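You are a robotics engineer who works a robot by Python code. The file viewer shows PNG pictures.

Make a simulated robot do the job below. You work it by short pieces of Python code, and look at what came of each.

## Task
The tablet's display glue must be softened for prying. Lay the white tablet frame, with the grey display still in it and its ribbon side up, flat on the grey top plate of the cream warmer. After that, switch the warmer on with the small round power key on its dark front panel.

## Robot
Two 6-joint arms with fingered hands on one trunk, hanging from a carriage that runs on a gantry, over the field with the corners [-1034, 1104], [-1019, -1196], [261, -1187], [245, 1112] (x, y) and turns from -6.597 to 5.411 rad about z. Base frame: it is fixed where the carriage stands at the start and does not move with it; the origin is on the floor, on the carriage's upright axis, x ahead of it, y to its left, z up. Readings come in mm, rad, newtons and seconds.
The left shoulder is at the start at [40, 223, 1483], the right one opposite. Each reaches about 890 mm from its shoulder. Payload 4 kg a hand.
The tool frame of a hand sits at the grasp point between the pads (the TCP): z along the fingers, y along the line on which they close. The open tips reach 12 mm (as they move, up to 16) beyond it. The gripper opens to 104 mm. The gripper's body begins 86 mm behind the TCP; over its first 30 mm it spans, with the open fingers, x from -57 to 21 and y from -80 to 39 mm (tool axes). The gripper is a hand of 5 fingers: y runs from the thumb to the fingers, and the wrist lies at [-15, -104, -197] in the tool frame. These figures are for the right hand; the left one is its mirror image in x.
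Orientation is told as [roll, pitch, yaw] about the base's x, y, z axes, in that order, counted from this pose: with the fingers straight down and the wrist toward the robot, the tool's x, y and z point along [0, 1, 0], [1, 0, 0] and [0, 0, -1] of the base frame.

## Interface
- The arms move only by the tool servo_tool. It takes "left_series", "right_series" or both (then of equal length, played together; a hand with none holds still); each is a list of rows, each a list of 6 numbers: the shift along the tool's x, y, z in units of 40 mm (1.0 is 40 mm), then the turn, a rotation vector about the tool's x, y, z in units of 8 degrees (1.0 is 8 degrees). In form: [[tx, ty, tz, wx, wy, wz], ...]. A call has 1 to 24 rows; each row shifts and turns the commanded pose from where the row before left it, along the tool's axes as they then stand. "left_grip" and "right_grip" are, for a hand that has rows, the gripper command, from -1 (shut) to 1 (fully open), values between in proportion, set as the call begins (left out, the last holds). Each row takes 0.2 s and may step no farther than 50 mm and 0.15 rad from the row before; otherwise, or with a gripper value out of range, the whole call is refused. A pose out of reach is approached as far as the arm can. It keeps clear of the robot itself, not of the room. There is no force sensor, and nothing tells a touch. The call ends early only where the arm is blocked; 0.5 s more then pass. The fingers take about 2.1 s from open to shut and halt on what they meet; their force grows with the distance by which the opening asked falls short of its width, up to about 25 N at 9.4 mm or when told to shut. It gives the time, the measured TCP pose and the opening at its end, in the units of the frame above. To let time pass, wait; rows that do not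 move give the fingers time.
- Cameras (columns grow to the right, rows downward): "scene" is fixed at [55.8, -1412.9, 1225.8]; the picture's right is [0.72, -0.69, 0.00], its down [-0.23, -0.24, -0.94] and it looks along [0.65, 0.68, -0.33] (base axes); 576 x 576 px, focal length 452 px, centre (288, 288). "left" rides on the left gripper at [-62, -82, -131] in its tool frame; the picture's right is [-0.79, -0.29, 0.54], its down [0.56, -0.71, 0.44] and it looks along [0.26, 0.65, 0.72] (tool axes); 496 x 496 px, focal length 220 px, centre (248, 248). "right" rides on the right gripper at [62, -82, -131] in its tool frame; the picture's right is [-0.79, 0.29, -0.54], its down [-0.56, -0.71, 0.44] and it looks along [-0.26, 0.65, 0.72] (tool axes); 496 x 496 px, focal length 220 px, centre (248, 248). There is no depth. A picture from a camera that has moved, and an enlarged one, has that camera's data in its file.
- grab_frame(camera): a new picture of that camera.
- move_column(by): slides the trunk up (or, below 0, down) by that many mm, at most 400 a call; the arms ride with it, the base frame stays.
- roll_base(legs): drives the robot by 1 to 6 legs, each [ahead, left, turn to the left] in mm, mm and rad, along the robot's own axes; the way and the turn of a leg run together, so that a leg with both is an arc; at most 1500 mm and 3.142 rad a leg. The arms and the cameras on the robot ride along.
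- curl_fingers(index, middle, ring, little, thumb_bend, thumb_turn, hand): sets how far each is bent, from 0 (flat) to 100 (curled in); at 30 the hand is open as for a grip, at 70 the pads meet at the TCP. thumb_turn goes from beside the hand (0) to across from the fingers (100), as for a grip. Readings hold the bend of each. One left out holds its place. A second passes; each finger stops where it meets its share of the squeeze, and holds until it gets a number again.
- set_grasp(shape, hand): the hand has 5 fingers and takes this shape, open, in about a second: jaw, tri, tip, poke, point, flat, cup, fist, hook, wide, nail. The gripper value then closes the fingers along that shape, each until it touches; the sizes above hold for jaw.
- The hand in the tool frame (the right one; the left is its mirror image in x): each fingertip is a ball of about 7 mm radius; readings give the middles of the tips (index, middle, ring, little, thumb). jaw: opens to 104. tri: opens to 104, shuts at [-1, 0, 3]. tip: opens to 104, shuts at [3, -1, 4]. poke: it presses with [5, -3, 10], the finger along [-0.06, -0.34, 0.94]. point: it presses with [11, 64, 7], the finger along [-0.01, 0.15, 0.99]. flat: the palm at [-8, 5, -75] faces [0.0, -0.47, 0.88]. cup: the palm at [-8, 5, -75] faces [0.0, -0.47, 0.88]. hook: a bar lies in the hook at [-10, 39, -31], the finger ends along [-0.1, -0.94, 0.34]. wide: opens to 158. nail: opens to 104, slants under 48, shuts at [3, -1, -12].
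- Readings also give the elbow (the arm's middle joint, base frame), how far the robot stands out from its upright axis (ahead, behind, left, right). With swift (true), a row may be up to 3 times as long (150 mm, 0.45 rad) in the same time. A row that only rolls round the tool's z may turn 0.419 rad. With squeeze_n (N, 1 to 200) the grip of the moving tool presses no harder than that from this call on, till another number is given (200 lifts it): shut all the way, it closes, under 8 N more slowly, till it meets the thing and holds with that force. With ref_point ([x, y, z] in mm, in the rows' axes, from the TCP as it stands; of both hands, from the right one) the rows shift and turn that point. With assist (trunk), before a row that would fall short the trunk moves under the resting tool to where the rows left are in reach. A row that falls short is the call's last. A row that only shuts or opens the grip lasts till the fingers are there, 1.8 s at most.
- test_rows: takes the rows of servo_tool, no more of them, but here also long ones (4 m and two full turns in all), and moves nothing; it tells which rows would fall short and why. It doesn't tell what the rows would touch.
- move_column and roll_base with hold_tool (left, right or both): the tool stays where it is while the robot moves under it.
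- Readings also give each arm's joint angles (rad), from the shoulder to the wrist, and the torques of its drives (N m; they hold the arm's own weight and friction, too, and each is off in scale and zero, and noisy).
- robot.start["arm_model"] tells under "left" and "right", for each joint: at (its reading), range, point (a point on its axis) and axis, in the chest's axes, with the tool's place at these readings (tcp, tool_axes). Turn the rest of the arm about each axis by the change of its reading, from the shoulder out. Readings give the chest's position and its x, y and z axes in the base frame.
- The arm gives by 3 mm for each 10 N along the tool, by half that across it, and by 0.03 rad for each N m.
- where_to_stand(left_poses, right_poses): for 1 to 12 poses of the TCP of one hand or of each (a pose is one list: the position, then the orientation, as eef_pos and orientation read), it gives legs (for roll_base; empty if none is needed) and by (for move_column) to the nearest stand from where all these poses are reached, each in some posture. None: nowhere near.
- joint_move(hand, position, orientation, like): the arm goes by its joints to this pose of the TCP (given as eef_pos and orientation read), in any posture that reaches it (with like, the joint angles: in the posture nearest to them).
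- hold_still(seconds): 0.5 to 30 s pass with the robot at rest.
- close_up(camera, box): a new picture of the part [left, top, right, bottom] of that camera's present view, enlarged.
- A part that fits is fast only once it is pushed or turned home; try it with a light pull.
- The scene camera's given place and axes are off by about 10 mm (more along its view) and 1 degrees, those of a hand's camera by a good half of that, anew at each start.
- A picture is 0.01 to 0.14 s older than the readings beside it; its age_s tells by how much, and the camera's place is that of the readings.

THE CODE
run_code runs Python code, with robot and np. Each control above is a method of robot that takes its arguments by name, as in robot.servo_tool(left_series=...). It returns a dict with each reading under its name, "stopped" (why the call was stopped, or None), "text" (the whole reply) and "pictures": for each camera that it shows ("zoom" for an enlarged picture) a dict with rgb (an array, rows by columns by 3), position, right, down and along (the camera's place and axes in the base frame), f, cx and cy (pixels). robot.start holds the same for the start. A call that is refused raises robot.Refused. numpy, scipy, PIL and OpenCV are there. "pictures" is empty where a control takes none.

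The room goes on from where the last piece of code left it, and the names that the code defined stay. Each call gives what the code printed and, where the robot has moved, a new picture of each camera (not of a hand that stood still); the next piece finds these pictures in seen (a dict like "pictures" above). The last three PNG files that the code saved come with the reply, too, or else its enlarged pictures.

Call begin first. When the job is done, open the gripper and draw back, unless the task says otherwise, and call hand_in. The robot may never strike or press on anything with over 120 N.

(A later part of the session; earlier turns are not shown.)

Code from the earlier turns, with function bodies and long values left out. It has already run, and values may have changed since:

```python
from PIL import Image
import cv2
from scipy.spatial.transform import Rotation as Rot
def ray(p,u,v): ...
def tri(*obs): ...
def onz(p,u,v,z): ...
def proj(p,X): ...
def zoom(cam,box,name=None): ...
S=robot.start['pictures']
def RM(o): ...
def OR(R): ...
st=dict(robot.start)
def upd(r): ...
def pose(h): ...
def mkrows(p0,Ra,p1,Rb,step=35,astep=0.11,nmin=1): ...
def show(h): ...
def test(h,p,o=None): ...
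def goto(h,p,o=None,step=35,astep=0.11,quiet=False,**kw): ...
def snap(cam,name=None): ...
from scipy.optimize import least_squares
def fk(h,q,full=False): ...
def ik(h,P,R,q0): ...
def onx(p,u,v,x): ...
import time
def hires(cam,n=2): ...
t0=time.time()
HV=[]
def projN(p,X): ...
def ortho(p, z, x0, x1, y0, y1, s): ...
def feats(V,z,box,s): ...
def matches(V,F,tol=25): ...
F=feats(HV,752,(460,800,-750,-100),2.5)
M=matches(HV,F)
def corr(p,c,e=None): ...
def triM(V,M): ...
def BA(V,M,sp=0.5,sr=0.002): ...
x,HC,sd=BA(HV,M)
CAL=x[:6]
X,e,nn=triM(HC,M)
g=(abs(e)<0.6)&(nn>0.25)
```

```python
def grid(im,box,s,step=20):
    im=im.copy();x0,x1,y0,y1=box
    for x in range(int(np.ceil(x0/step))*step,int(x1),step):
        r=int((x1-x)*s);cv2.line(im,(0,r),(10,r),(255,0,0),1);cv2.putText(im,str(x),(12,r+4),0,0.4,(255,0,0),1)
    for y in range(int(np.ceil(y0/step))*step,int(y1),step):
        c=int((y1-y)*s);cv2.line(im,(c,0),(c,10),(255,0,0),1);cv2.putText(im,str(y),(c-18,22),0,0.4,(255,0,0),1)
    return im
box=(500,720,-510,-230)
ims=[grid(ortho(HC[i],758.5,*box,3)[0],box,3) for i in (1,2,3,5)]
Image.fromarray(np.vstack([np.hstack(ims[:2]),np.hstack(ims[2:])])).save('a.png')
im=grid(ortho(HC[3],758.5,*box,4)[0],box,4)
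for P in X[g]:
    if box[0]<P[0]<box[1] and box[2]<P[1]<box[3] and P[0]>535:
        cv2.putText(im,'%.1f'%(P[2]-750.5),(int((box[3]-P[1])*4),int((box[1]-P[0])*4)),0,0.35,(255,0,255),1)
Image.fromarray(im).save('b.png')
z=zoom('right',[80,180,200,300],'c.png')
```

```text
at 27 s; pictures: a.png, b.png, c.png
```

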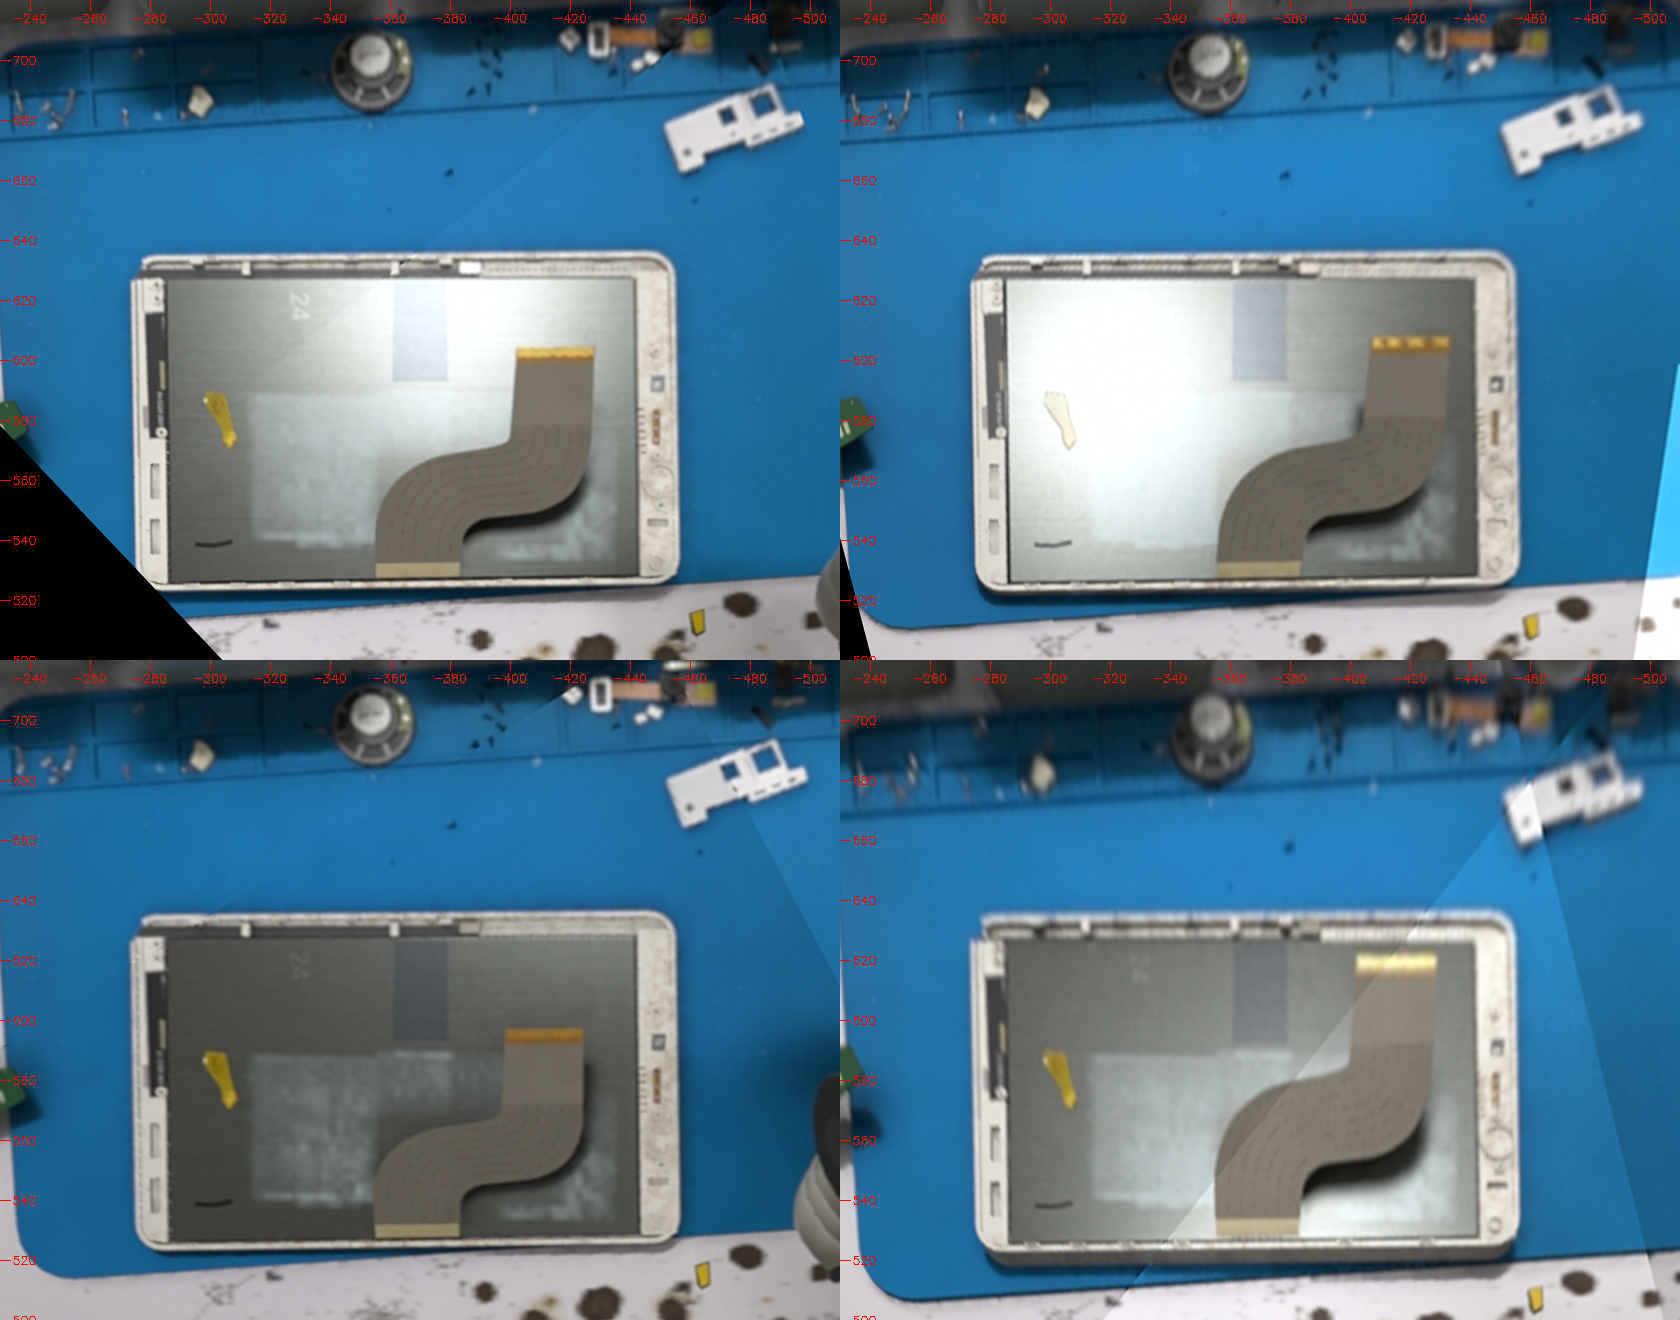

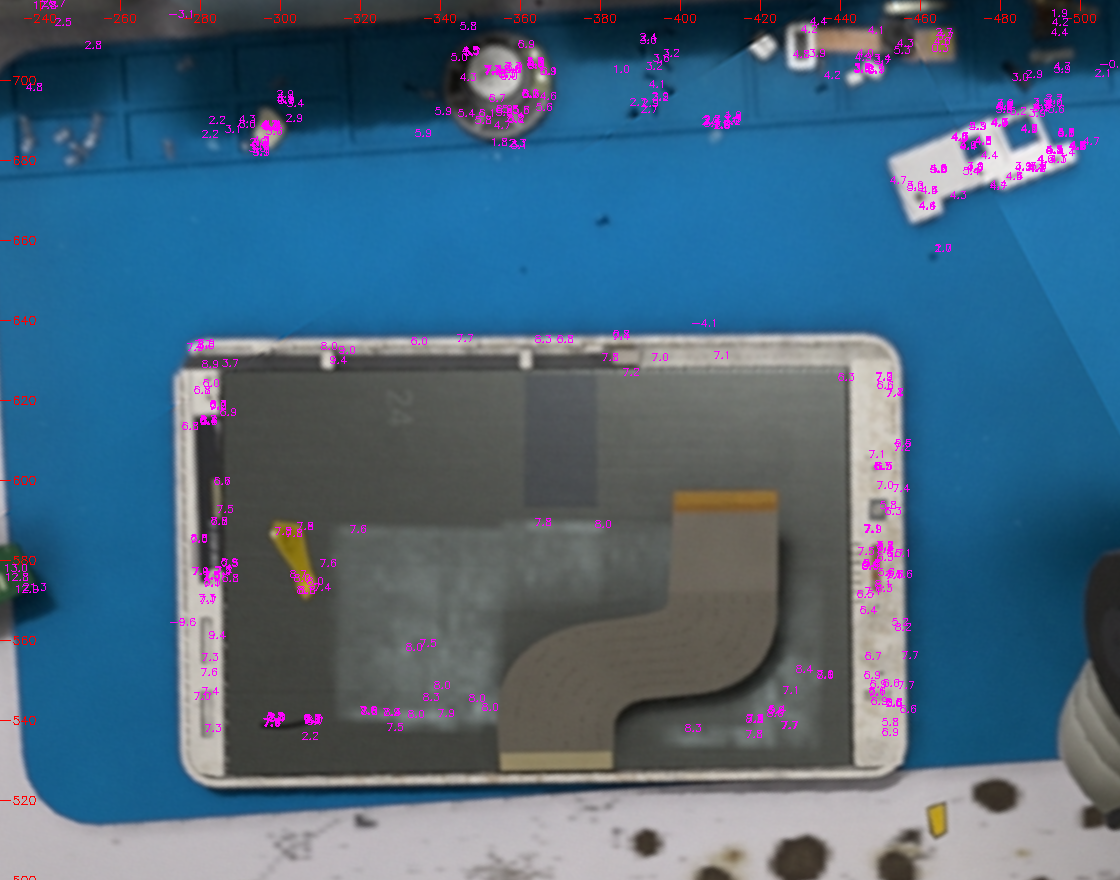

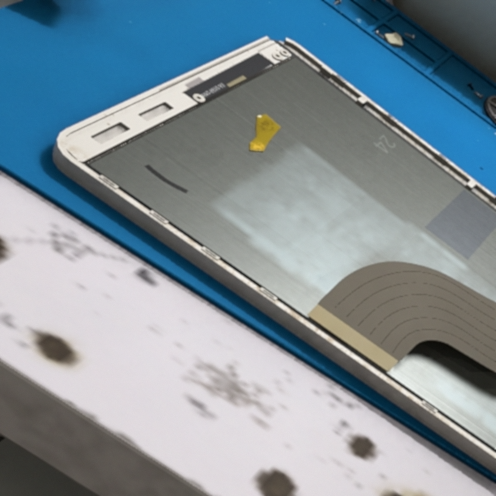

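```python
goto('right',[560,-365,880],[0,0,0])
upd(robot.set_grasp(shape='wide',hand='right'))
print(st['right_gripper_width'],st['right_bend'],st['right_fingertips'])
Z=[[0]*6]
for gq in [0.8,0.65,0.55,0.45,0.35,0.25]:
    upd(robot.servo_tool(right_series=Z*3,right_grip=gq))
    print(gq,st['right_gripper_width'],st['right_bend'],st['right_fingertips'])
upd(robot.servo_tool(right_series=Z*3,right_grip=0.45))
zoom('scene',[90,200,210,320],'a.png')
zoom('right',[150,160,400,440],'b.png')
```

```text
right t 28.7 pos [557.8, -364.5, 882.0] ori [0.0, 0.001, -0.002] w 103.9 q [0.258, 0.281, 0.0, 1.689, 0.271, -1.3, 0.037] stopped None
155.0 [12.0, 15.0, 12.0, 1.0, 0.0, 96.0] [[14.2, 85.3, -15.7], [-10.0, 83.7, -13.4], [-33.7, 84.6, -17.5], [-59.1, 73.2, -34.0], [0.1, -83.8, -14.2]]
0.8 142.3 [18.0, 19.0, 17.0, 5.0, 0.0, 96.0] [[12.6, 76.4, -9.7], [-10.1, 78.6, -9.1], [-33.1, 78.5, -13.5], [-58.6, 71.7, -32.8], [-0.2, -79.6, -10.2]]
0.65 132.4 [22.0, 23.0, 21.0, 15.0, 13.0, 97.0] [[13.2, 72.0, -4.6], [-10.4, 72.0, -4.3], [-33.6, 72.8, -8.4], [-57.0, 65.8, -28.4], [0.1, -70.9, -2.9]]
0.55 122.5 [25.0, 25.0, 24.0, 21.0, 0.0, 97.0] [[12.1, 67.7, -1.9], [-10.1, 68.2, -0.4], [-31.9, 67.8, -5.0], [-55.5, 60.5, -22.9], [0.0, -69.1, -4.0]]
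0.45 115.9 [28.0, 27.0, 26.0, 27.0, 17.0, 97.0] [[12.4, 64.1, 0.0], [-10.2, 64.7, 1.5], [-32.4, 65.9, -3.0], [-55.2, 57.0, -19.3], [0.3, -65.2, -1.2]]
0.35 105.6 [30.0, 29.0, 29.0, 32.0, 29.0, 98.0] [[10.7, 59.4, 1.9], [-9.2, 60.6, 3.0], [-30.6, 61.3, -1.2], [-54.7, 53.5, -17.2], [0.3, -61.1, 1.3]]
0.25 95.5 [32.0, 32.0, 32.0, 32.0, 34.0, 98.0] [[10.9, 56.3, 3.7], [-10.3, 56.5, 3.0], [-30.8, 55.4, -0.1], [-54.7, 53.5, -17.2], [0.0, -56.5, 2.5]]
at 39 s; pictures: scene, right, a.png, b.png
```

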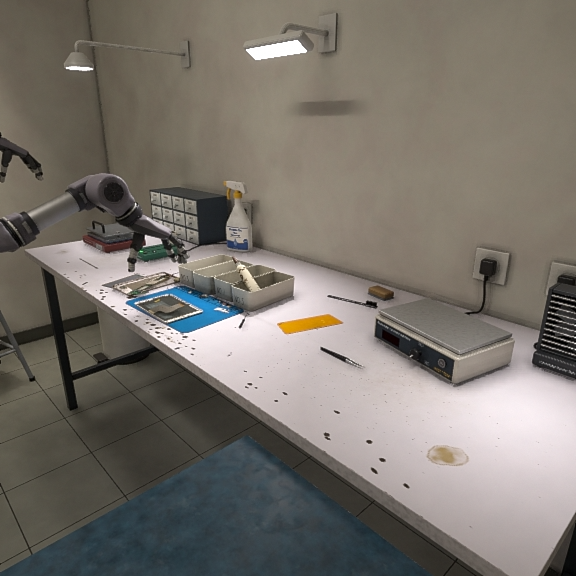

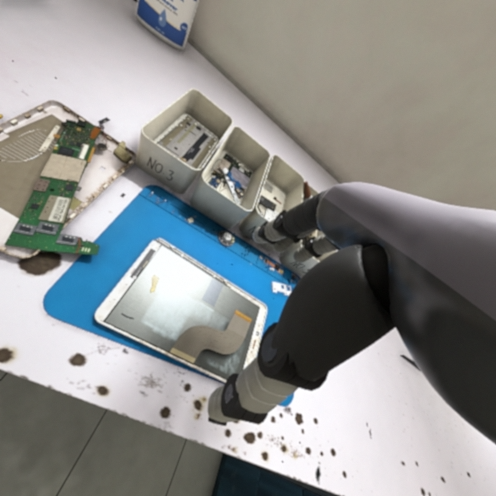

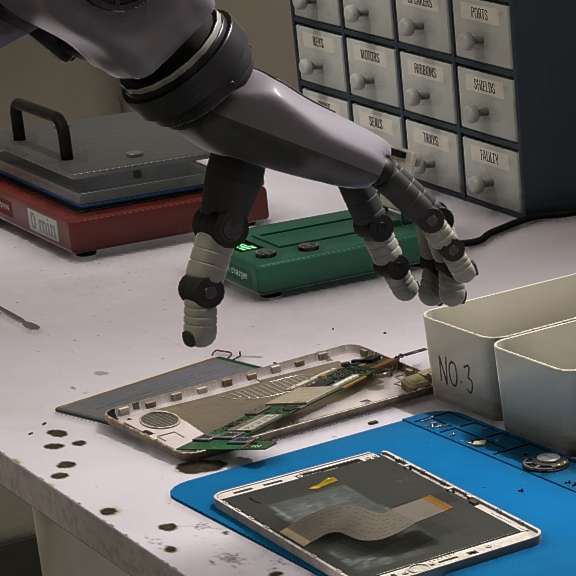

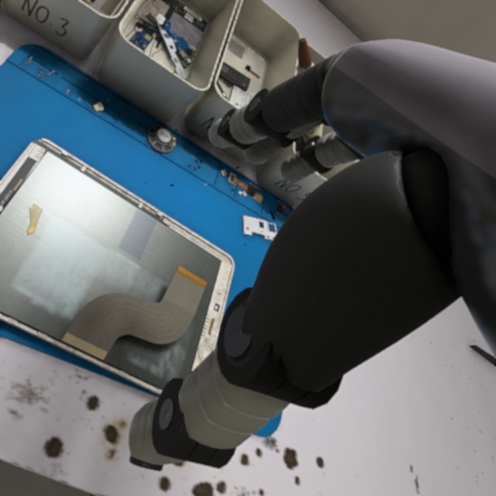

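```python
print(tri((S['scene'],248,436),(S['right'],326,378)))
for b,tb in [(15,10),(20,15),(24,20),(27,25),(30,30),(35,35),(45,45)]:
    upd(robot.curl_fingers(index=b,middle=b,ring=10,little=5,thumb_bend=tb,thumb_turn=98,hand='right'))
    print(b,tb,st['right_gripper_width'],st['right_bend'],st['right_fingertips'])
upd(robot.curl_fingers(index=22,middle=22,ring=10,little=5,thumb_bend=18,thumb_turn=98,hand='right'))
print(robot.where_to_stand(right_poses=[[580,-365,760,0,0,0],[580,-365,900,0,0,0],[930,-985,830,0,0,-0.26],[930,-985,900,0,0,-0.26]])['text'])
zoom('scene',[90,200,210,320],'a.png')
```

```text
(array([ 454.913, -872.207,  702.115]), [18.6, 18.6])
15 10 134.0 [17.0, 15.0, 11.0, 4.0, 16.0, 94.0] [[12.9, 75.7, -6.1], [-9.6, 83.6, -2.7], [-33.5, 84.4, -13.0], [-59.5, 71.8, -31.7], [4.5, -72.9, -3.6]]
20 15 129.5 [20.0, 20.0, 10.0, 4.0, 19.0, 94.0] [[11.8, 71.6, -2.9], [-9.8, 76.2, 0.9], [-34.1, 86.2, -14.0], [-59.5, 71.8, -31.7], [4.2, -71.9, -2.8]]
24 20 120.7 [24.0, 24.0, 10.0, 4.0, 23.0, 95.0] [[11.7, 66.9, -0.7], [-9.9, 68.8, 2.4], [-34.1, 86.2, -14.0], [-59.5, 71.8, -31.7], [2.8, -67.4, -2.1]]
27 25 109.7 [29.0, 27.0, 10.0, 4.0, 21.0, 95.0] [[11.8, 60.1, 1.3], [-10.0, 65.4, 3.4], [-34.1, 86.2, -14.0], [-59.5, 71.8, -31.7], [4.6, -64.2, -0.1]]
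30 30 103.2 [31.0, 30.0, 10.0, 4.0, 34.0, 95.0] [[11.4, 57.8, 3.3], [-10.5, 59.0, 4.1], [-34.1, 86.2, -14.0], [-59.5, 71.8, -31.7], [3.4, -59.6, 2.8]]
35 35 92.2 [35.0, 35.0, 10.0, 4.0, 33.0, 96.0] [[10.4, 52.6, 4.6], [-10.8, 53.0, 4.2], [-34.1, 86.2, -14.0], [-59.5, 71.8, -31.7], [2.6, -54.2, 3.3]]
45 45 67.0 [44.0, 45.0, 10.0, 4.0, 40.0, 97.0] [[8.6, 39.8, 3.8], [-10.1, 40.0, 4.2], [-34.1, 86.2, -14.0], [-59.5, 71.8, -31.7], [3.0, -41.8, 2.5]]
legs: [[150.0, -675.0, 0.0], [0.0, 0.0, 1.571]]
by: -300.0
at 47 s; pictures: scene, right, a.png
```

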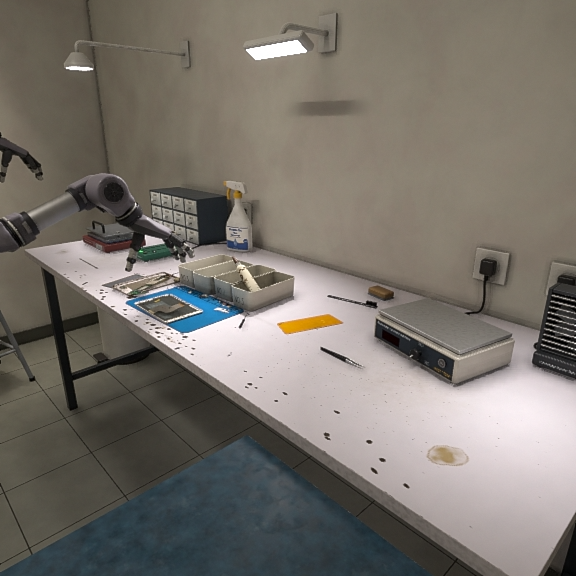

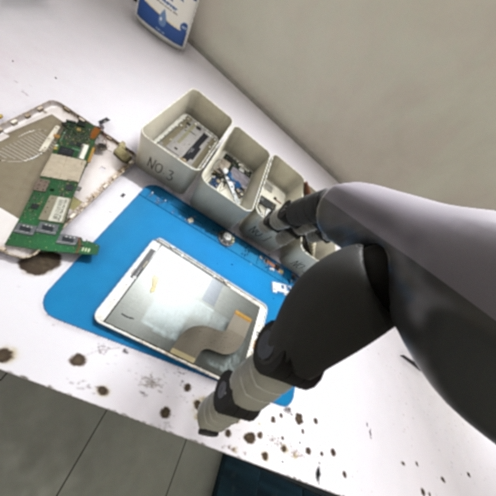

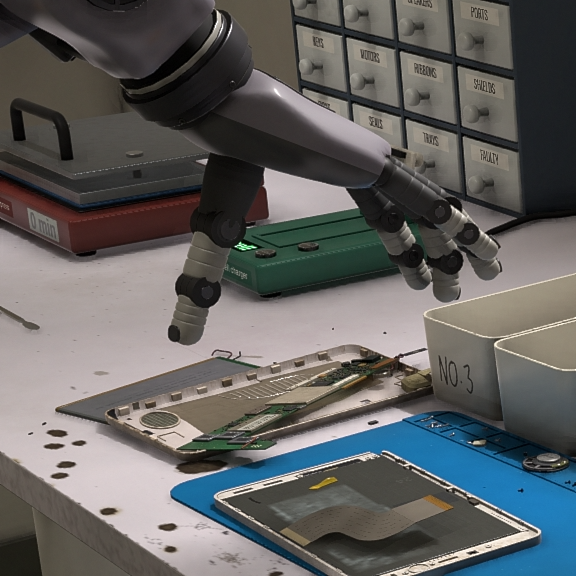

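```python
upd(robot.set_grasp(shape='jaw',hand='right'))
goto('right',[520,-330,980],[0,0,0])
r=upd(robot.roll_base(legs=[[0,-700,0]]));print(r['stopped'],st['robot x, y, heading'],st['stands out']);show('right')
```

```text
right t 49.6 pos [519.4, -327.5, 978.0] ori [-0.001, -0.003, -0.003] w 95.5 q [0.274, 0.244, 0.0, 2.026, 0.223, -1.639, 0.108] stopped None
None [3.0, -687.6, 0.018] [598.0, 94.0, 636.0, 391.0]
right t 53.7 pos [530.9, -1005.0, 978.2] ori [-0.002, 0.001, 0.014] w 95.5 q [0.276, 0.244, 0.0, 2.023, 0.227, -1.641, 0.106] stopped None
at 54 s; pictures: scene, right, left
```

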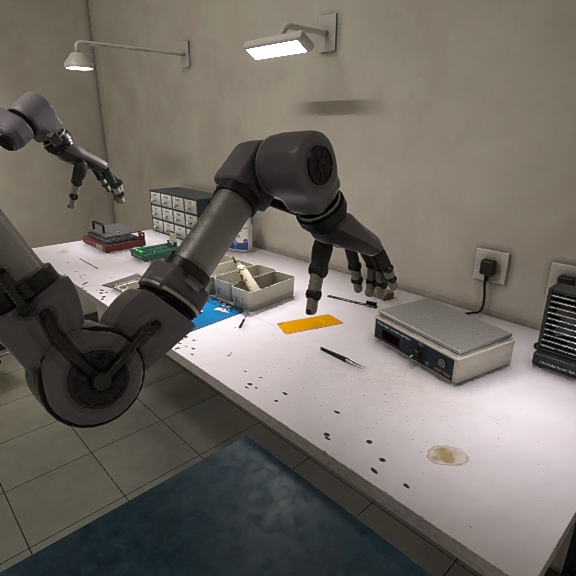

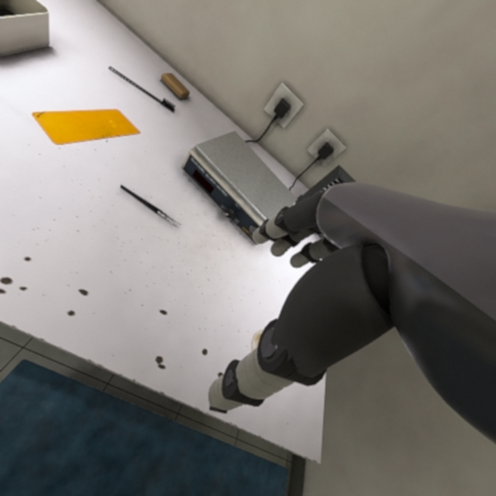

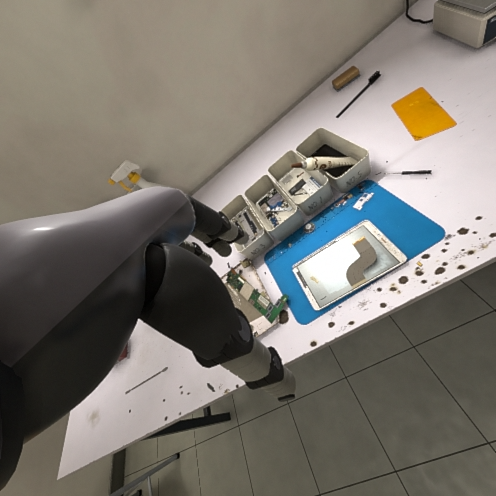

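```python
r=upd(robot.roll_base(legs=[[230,-50,-0.018]]));print(r['stopped'],st['robot x, y, heading'],st['stands out']);show('right')
WV=[]
for p,o in [([760,-1060,960],[0,0,0]),([860,-1120,950],[0,0,0]),([740,-1120,850],[0,-0.3,0]),([700,-1000,880],[0,-0.1,-0.6])]:
    goto('right',p,o);upd(robot.hold_still(seconds=0.5));WV.append(hires('right'))
Image.fromarray(np.vstack([np.hstack([cv2.resize(v['rgb'],(744,744),interpolation=cv2.INTER_AREA) for v in WV[i:i+2]]) for i in (0,2)])).save('a.png')
```

```text
None [231.2, -732.4, -0.002] [598.0, 94.0, 636.0, 391.0]
right t 57.8 pos [757.4, -1061.1, 977.2] ori [0.001, 0.0, -0.001] w 95.5 q [0.276, 0.244, 0.0, 2.023, 0.227, -1.641, 0.108] stopped None
right t 58.4 pos [758.8, -1060.4, 960.4] ori [0.001, 0.0, -0.001] w 95.5 q [0.253, 0.232, 0.0, 1.99, 0.213, -1.588, 0.096] stopped None
right t 60.8 pos [859.5, -1121.4, 949.9] ori [0.001, 0.001, -0.001] w 95.5 q [0.532, 0.298, 0.0, 1.499, 0.302, -1.389, -0.019] stopped None
right t 63.3 pos [742.6, -1118.4, 851.9] ori [-0.004, -0.303, 0.002] w 95.5 q [-0.115, 0.408, 0.0, 1.848, 0.281, -0.77, 0.154] stopped None
right t 66.0 pos [704.6, -1013.6, 875.5] ori [0.007, -0.123, -0.537] w 95.5 q [-0.03, -0.204, 0.0, 1.937, -0.55, -1.203, 0.469] stopped None
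at 67 s; pictures: scene, right, left, a.png
```

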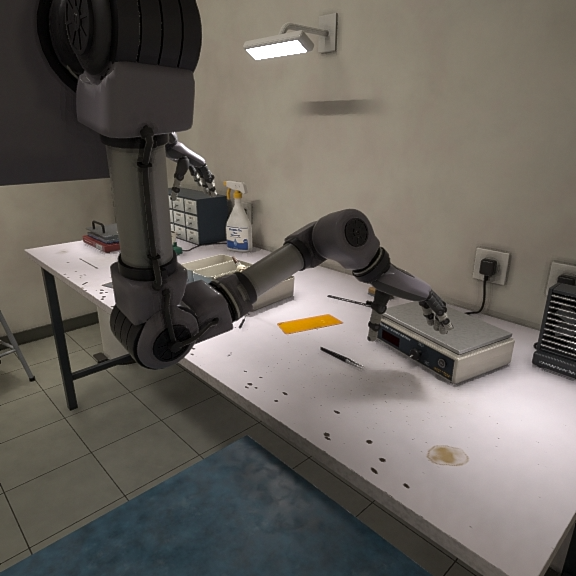

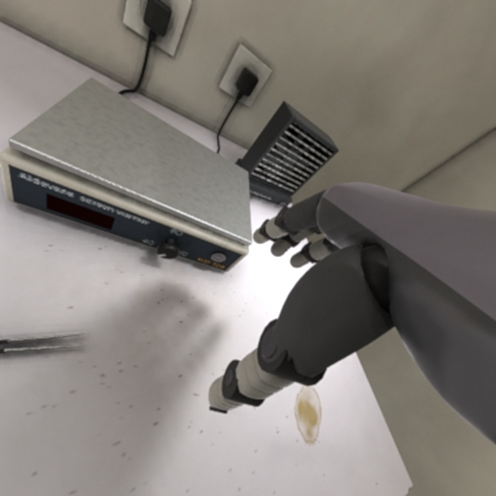

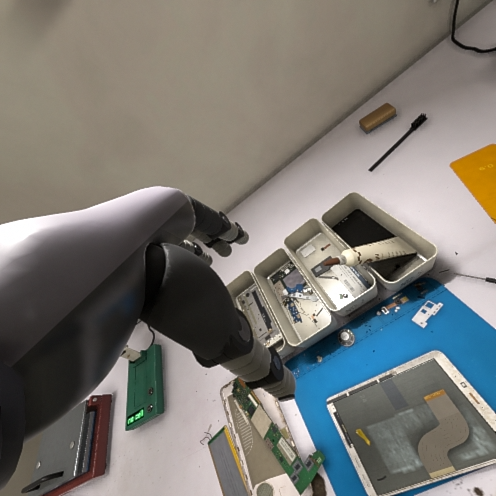

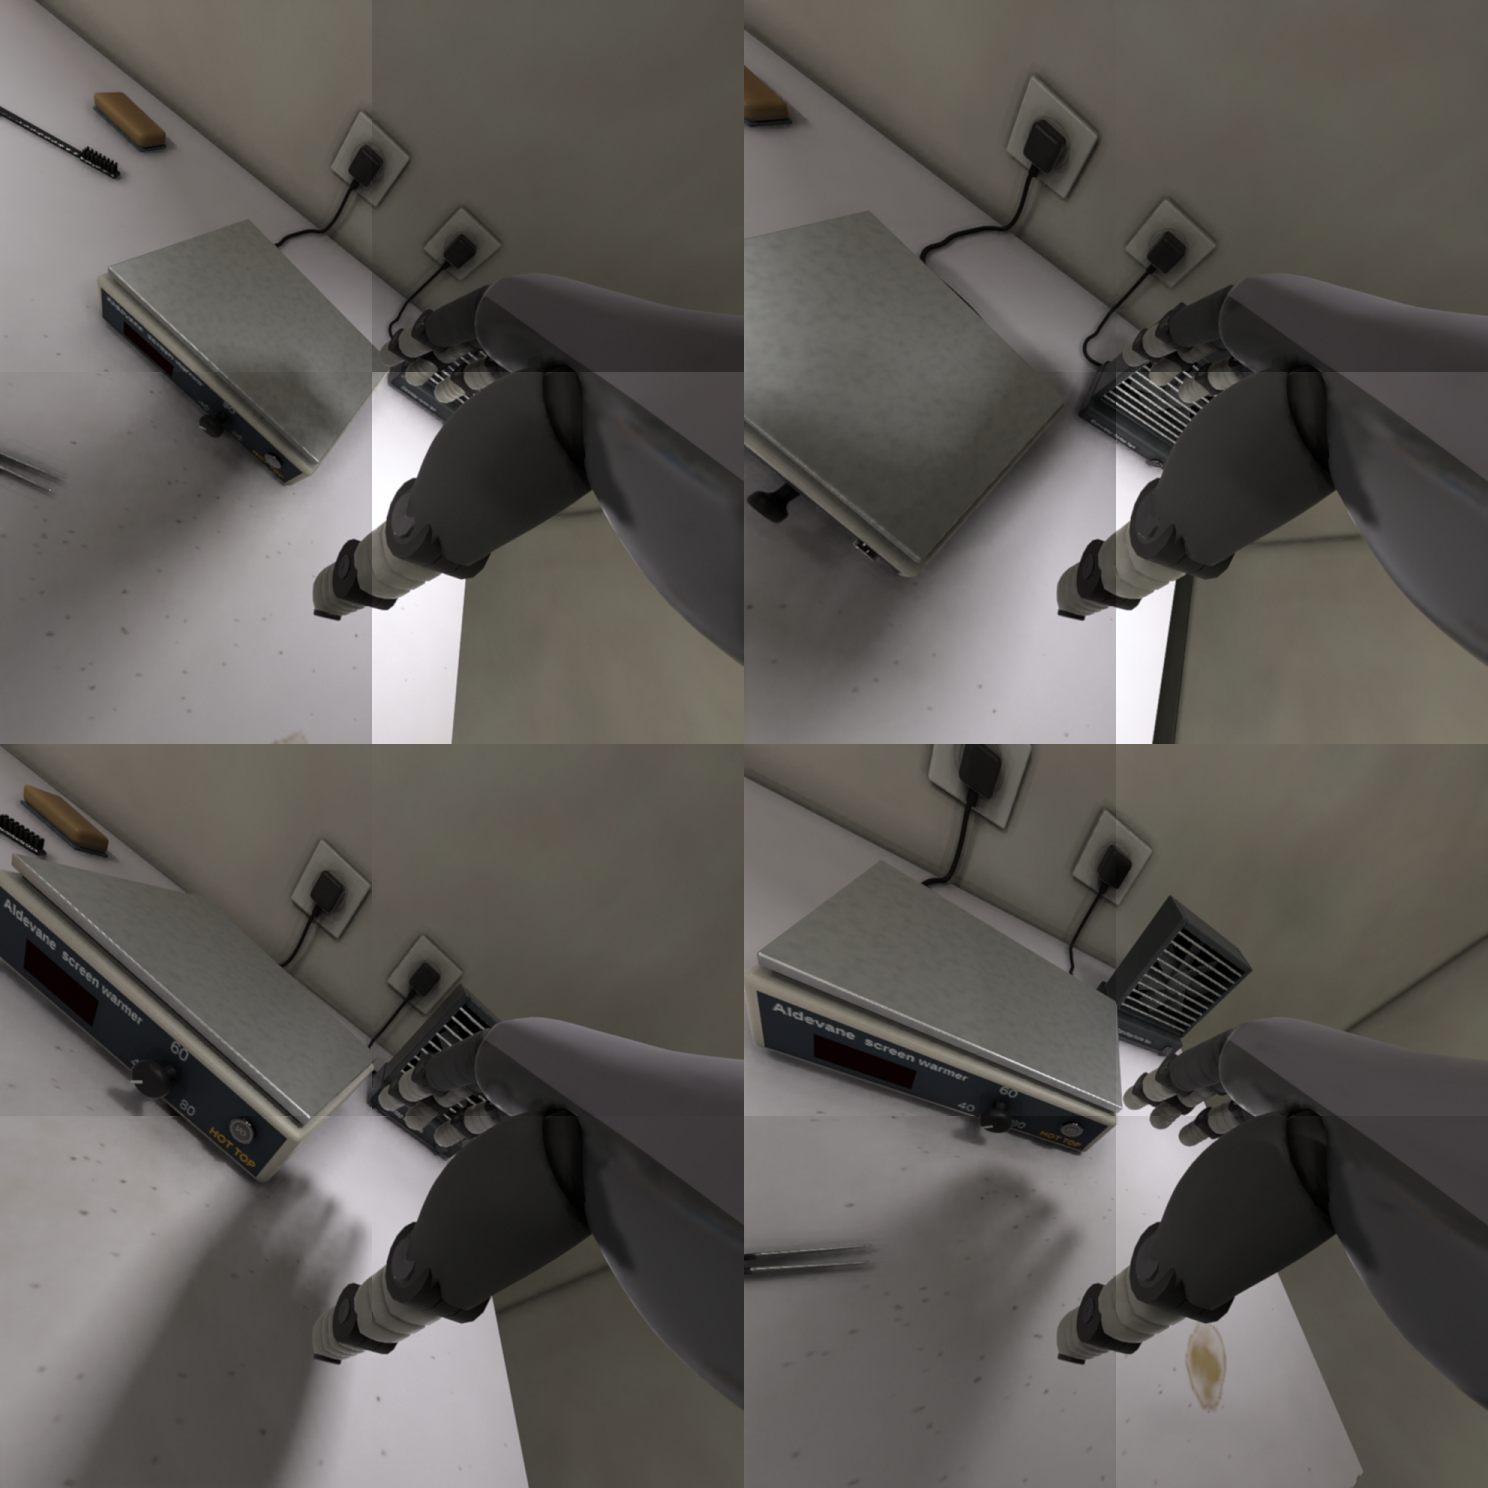

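```python
WC=[corr(v,CAL) for v in WV]
def ob(i,u,v): return (WC[i],(u-744*(i%2))*992/744,(v-744*(i//2))*992/744)
pts={'FL':[ob(0,108,267),ob(2,13,855),ob(3,759,953)],
'BL':[ob(0,248,219),ob(1,869,211),ob(2,191,894),ob(3,881,860)],
'FR':[ob(0,317,464),ob(1,918,561),ob(2,310,1118),ob(3,1122,1108)],
'BR':[ob(1,1064,402),ob(3,1116,1000)],
'key':[ob(0,272,464),ob(2,241,1131),ob(3,1071,1130)],
'knob':[ob(0,208,427),ob(2,148,1081),ob(3,993,1121)]}
W={}
for k,o in pts.items():
    W[k],e=tri(*o);print(k,W[k],e)
zt=np.mean([W[k][2] for k in('FL','BL','FR')])
box=(780,1080,-1160,-820)
ims=[grid(ortho(WC[i],zt,*box,2)[0],box,2,40) for i in range(4)]
im=np.vstack([np.hstack(ims[:2]),np.hstack(ims[2:])])
Image.fromarray((255*(im/255.)**0.7).astype('u1')).save('a.png')
```

```text
FL [ 848.561 -855.107  823.444] [0.6, 0.6, 0.7]
BL [ 997.054 -886.435  822.992] [3.1, 3.0, 8.6, 2.8]
FR [  796.906 -1078.006   824.774] [0.8, 0.3, 1.0, 0.5]
BR [  945.295 -1111.144   826.655] [1.8, 1.8]
key [  791.282 -1049.003   789.558] [1.1, 1.0, 1.0]
knob [ 794.807 -986.669  780.812] [0.9, 1.1, 0.1]
at 67 s; pictures: a.png
```

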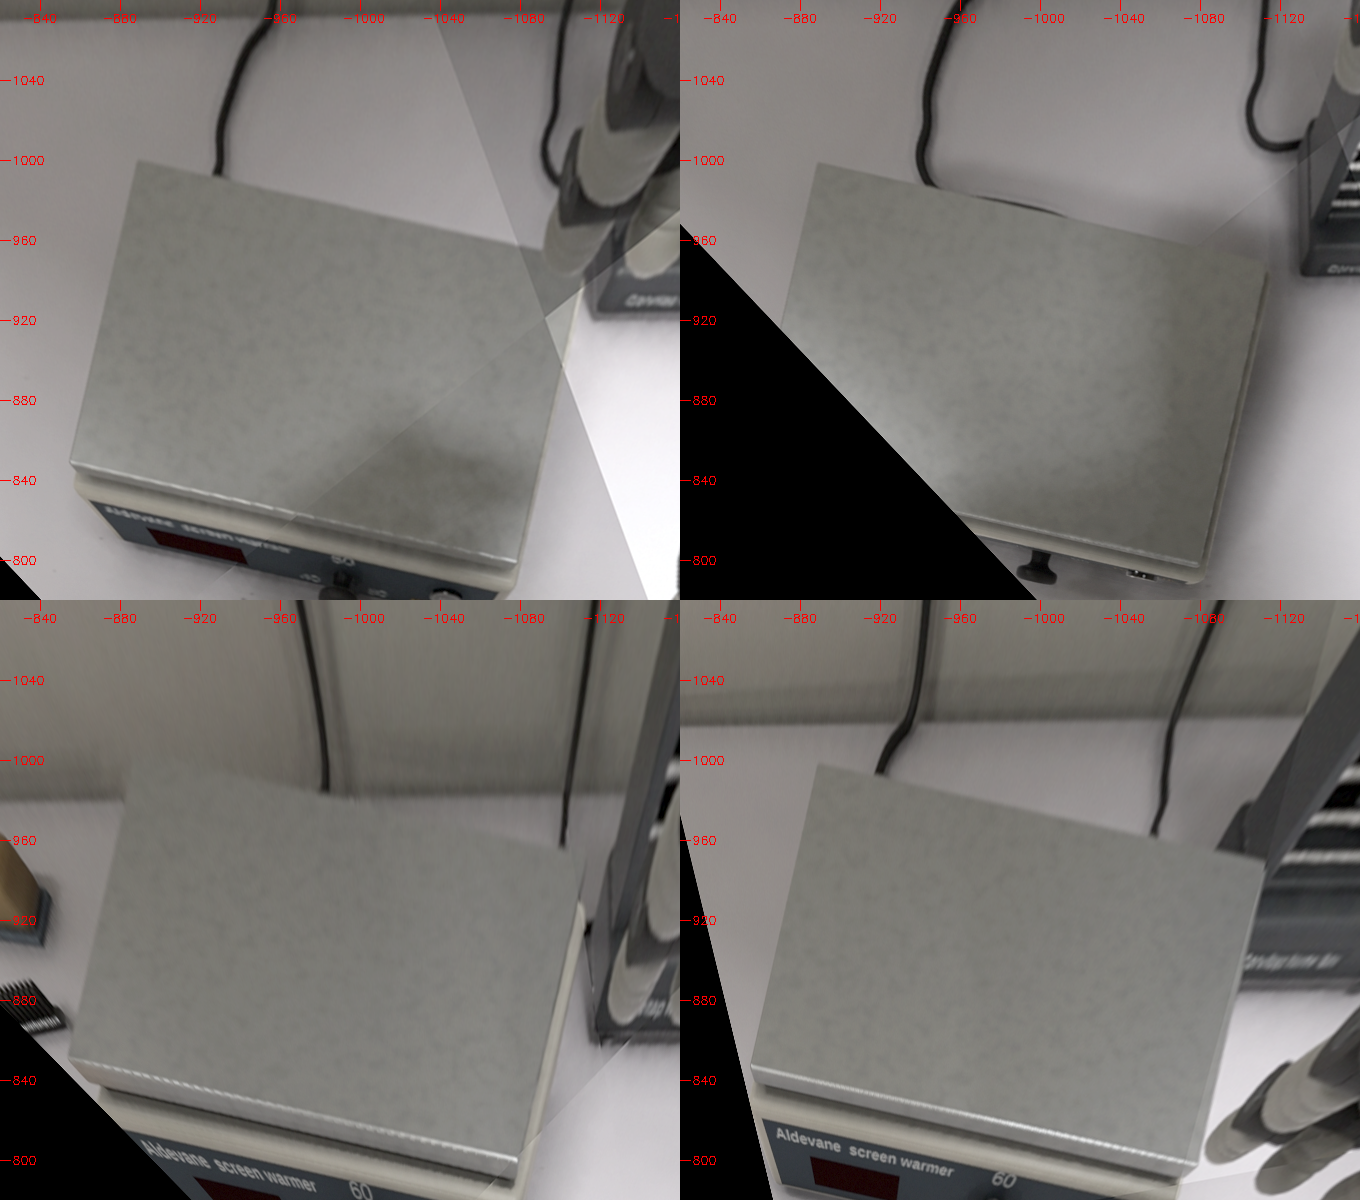

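```python
goto('right',[790,-1050,930],[0,0,0])
test('right',[898,-984,831],[0,0,-0.225])
r=upd(robot.roll_base(legs=[[-60,300,0],[-170,375,0]]));print(r['stopped'],st['robot x, y, heading'],st['stands out']);show('right')
upd(robot.set_grasp(shape='wide',hand='right'))
upd(robot.servo_tool(right_series=Z*3,right_grip=0.65))
goto('right',[580,-365,860],[0,0,0.012])
```

```text
right t 70.4 pos [789.9, -1048.5, 929.5] ori [-0.001, 0.0, 0.005] w 95.5 q [0.302, 0.155, 0.0, 1.829, 0.148, -1.482, 0.035] stopped None
every row is in reach
right fingertips at the last pose, as now bent (base frame): [[957.0, -988.0, 830.0], [953.0, -1008.0, 830.0], [948.0, -1028.0, 832.0], [939.0, -1051.0, 852.0], [839.0, -971.0, 831.0]]
None [1.2, -71.8, -0.003] [631.0, 94.0, 636.0, 378.0]
right t 75.0 pos [556.7, -380.9, 931.1] ori [-0.001, -0.003, 0.01] w 95.5 q [0.3, 0.155, 0.0, 1.831, 0.148, -1.478, 0.037] stopped None
right t 78.8 pos [580.1, -364.4, 860.0] ori [-0.001, -0.001, 0.01] w 129.5 q [0.3, 0.08, 0.0, 1.6, 0.082, -1.251, -0.002] stopped None
at 79 s; pictures: scene, right, left
```

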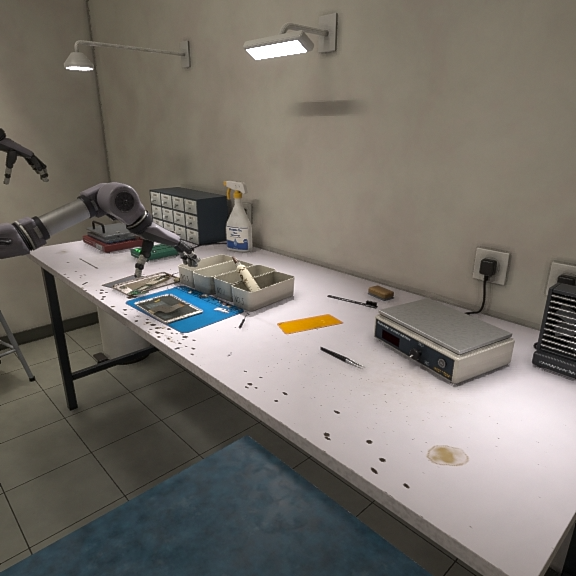

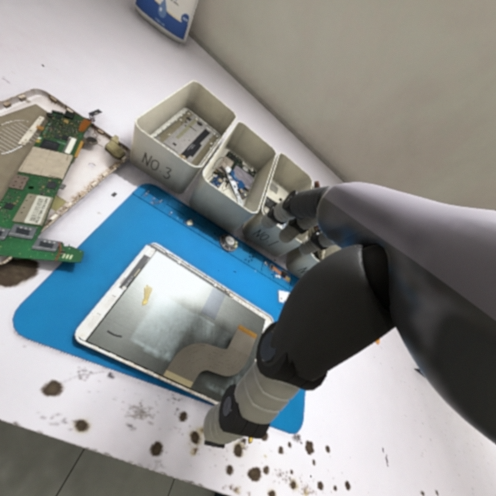

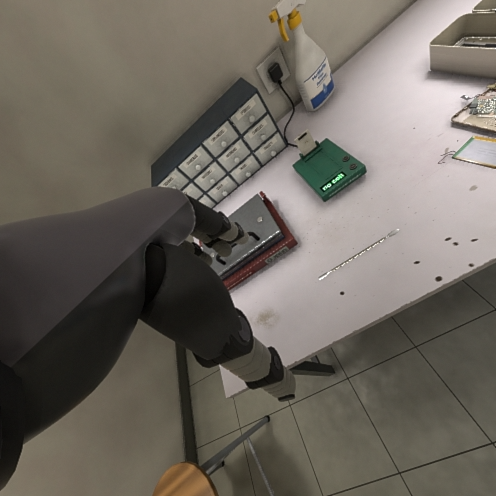

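```python
def tips(h='right'):
    p,R=pose(h);return p+np.array(st[h+'_fingertips'])@R.T
upd(robot.curl_fingers(index=24,middle=25,ring=14,little=10,thumb_bend=14,thumb_turn=100,hand='right'))
print(st['right_gripper_width'],st['right_bend'],st['right_fingertips'])
goto('right',[584,-365,800],[-0.06,-0.04,0.012],step=20)
upd(robot.hold_still(seconds=0.5))
TAB=np.array([[523.0,-275.3,758.7],[636.0,-273.8,758.7],[637.5,-455.3,758.7],[524.8,-456.8,758.7]])
def overlay(v,polys=(),T=True):
    im=v['rgb'].copy()
    for P in polys:
        for a,b in zip(P,np.roll(P,-1,0)):
            L=a+(b-a)*np.linspace(0,1,30)[:,None];uv,z=projN(v,L)
            for q in uv[z>10]: cv2.circle(im,(int(q[0]),int(q[1])),1,(255,0,0),-1)
    if T:
        uv,z=projN(v,tips())
        for q,d in zip(uv,z): cv2.circle(im,(int(q[0]),int(q[1])),int(7*v['f']/d),(0,255,0),1)
    return im
v=corr(hires('right'),CAL)
Image.fromarray(overlay(v,[TAB])).save('a.png')
box=(500,720,-510,-230)
Image.fromarray(grid(ortho(v,758.5,*box,4)[0],box,4)).save('b.png')
print(tips())
zoom('scene',[120,240,220,340],'c.png')
```

```text
124.0 [24.0, 25.0, 14.0, 10.0, 18.0, 96.0] [[11.1, 66.9, -0.5], [-10.2, 68.0, 3.2], [-33.4, 80.1, -8.1], [-57.8, 69.1, -28.9], [0.9, -71.6, -2.6]]
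right t 81.0 pos [583.0, -365.7, 798.5] ori [-0.062, -0.037, 0.01] w 124.3 q [0.269, 0.045, 0.0, 1.428, -0.005, -1.012, -0.021] stopped None
[[ 649.142 -353.628  801.109]
 [ 651.049 -375.498  798.823]
 [ 664.004 -397.8    814.036]
 [ 651.274 -421.017  833.828]
 [ 511.09  -365.266  800.103]]
at 81 s; pictures: scene, right, a.png, b.png, c.png
```

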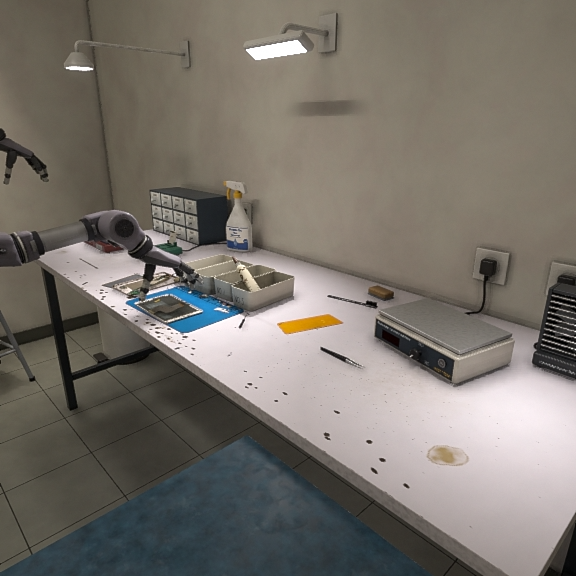

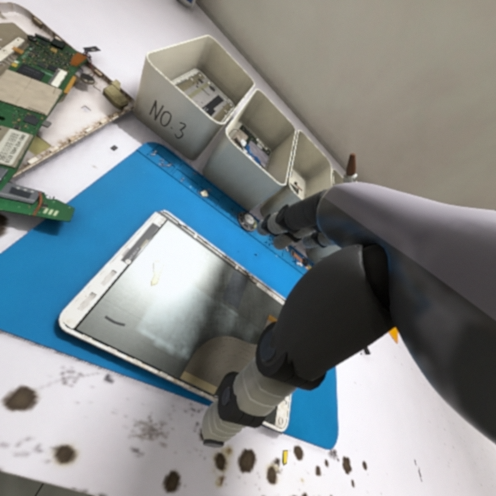

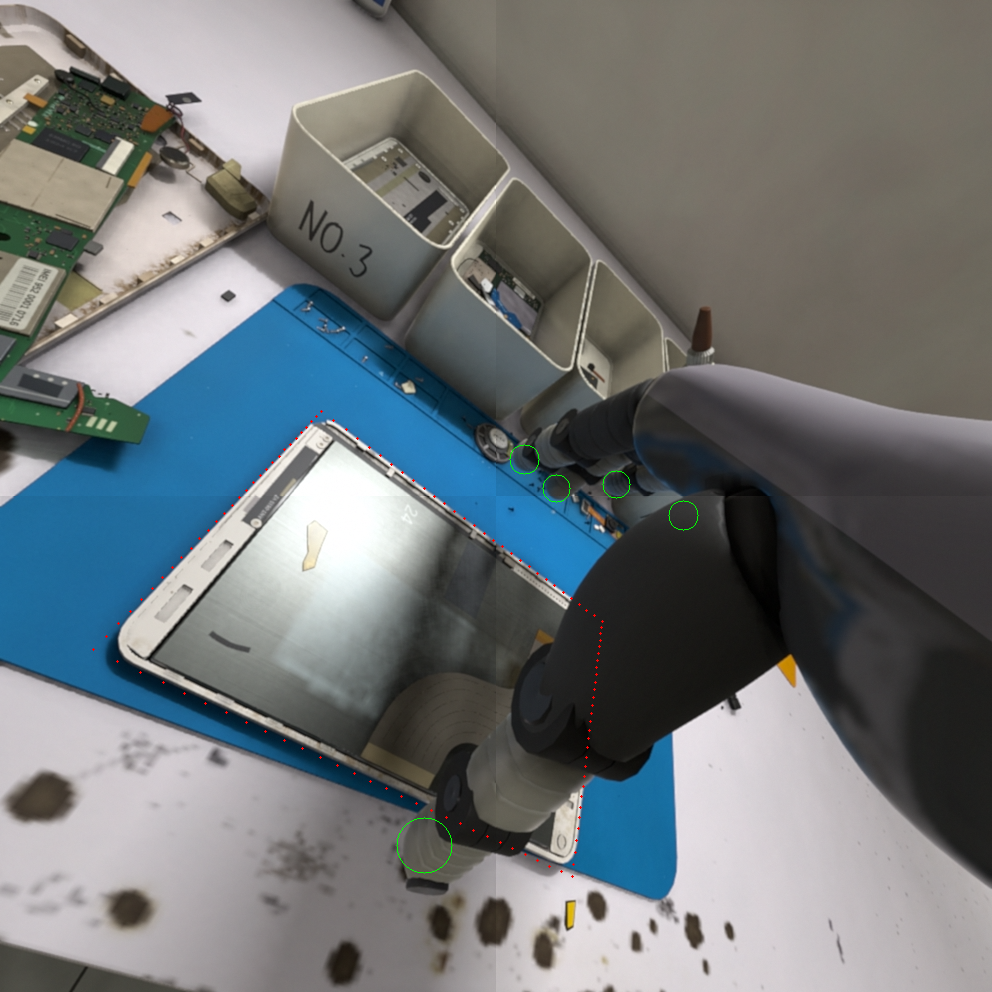

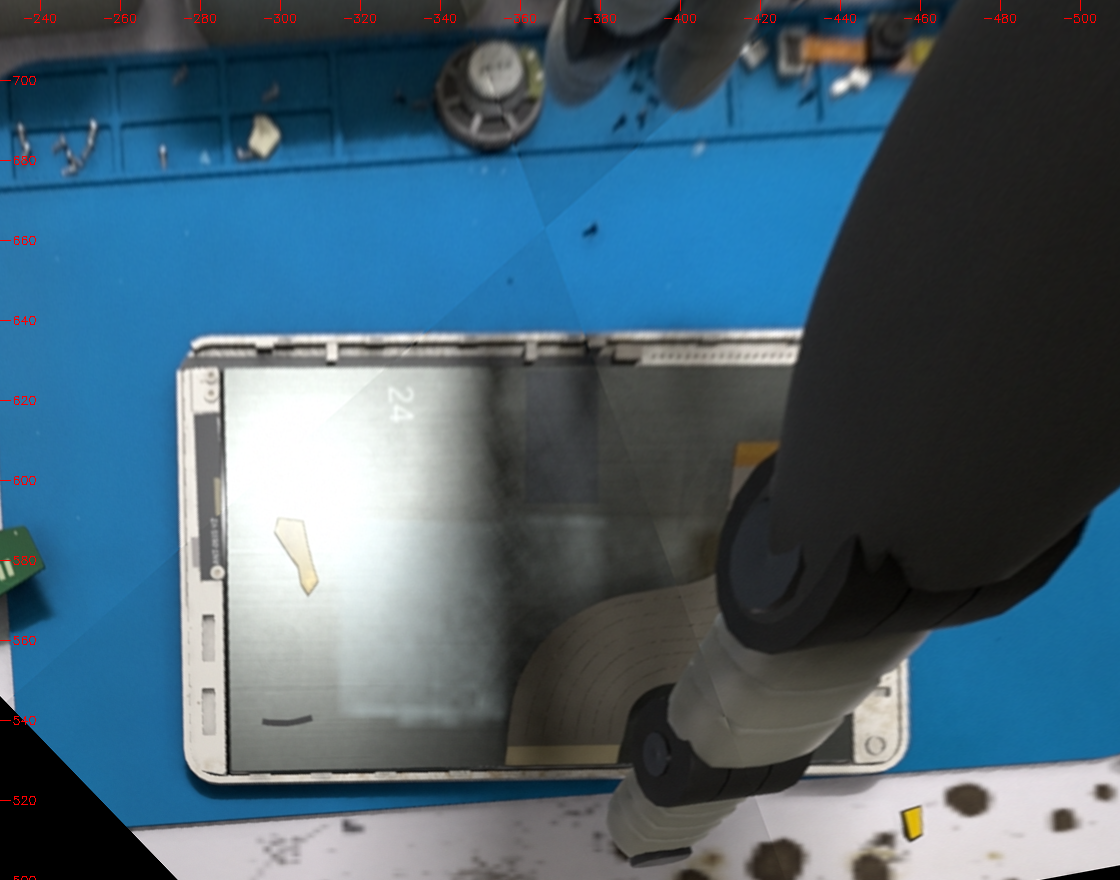

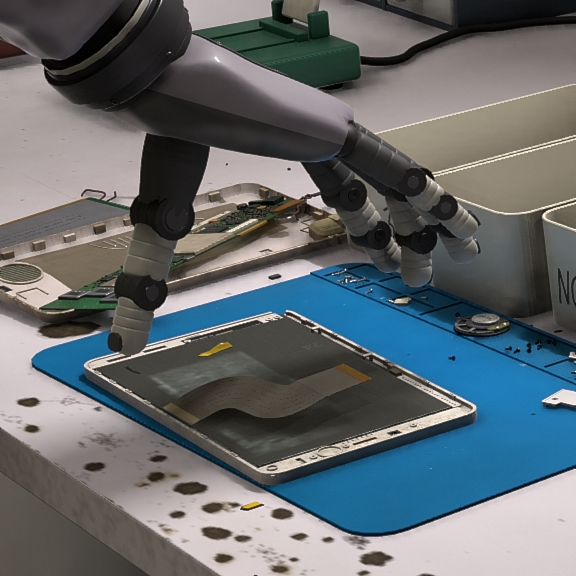

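```python
GO=[-0.09,-0.04,0.014]
goto('right',[584.5,-366,775],GO,step=10)
goto('right',[584.5,-366,765],GO,step=4)
upd(robot.hold_still(seconds=0.5));show('right');print(tips(),st['right_joint torques'])
zoom('scene',[130,275,210,335],'a.png')
zoom('right',[220,200,320,300],'b.png')
zoom('right',[160,370,280,490],'c.png')
```

```text
right t 82.4 pos [585.8, -367.8, 776.1] ori [-0.089, -0.039, 0.02] w 124.4 q [0.272, 0.037, 0.0, 1.342, -0.037, -0.927, -0.028] stopped None
right t 83.4 pos [585.0, -364.9, 763.5] ori [-0.089, -0.037, 0.011] w 124.5 q [0.271, 0.028, 0.0, 1.304, -0.054, -0.888, -0.012] stopped None
right t 83.9 pos [585.2, -364.9, 763.8] ori [-0.089, -0.039, 0.011] w 124.5 q [0.271, 0.028, 0.0, 1.304, -0.054, -0.888, -0.012] stopped None
[[ 651.439 -352.672  765.865]
 [ 653.348 -374.595  764.172]
 [ 666.282 -396.48   779.998]
 [ 653.526 -419.154  800.391]
 [ 513.388 -364.329  764.996]] [20.66, 2.44, 0.22, 9.45, -0.66, 0.71, -0.06]
at 84 s; pictures: scene, right, a.png, b.png, c.png
```

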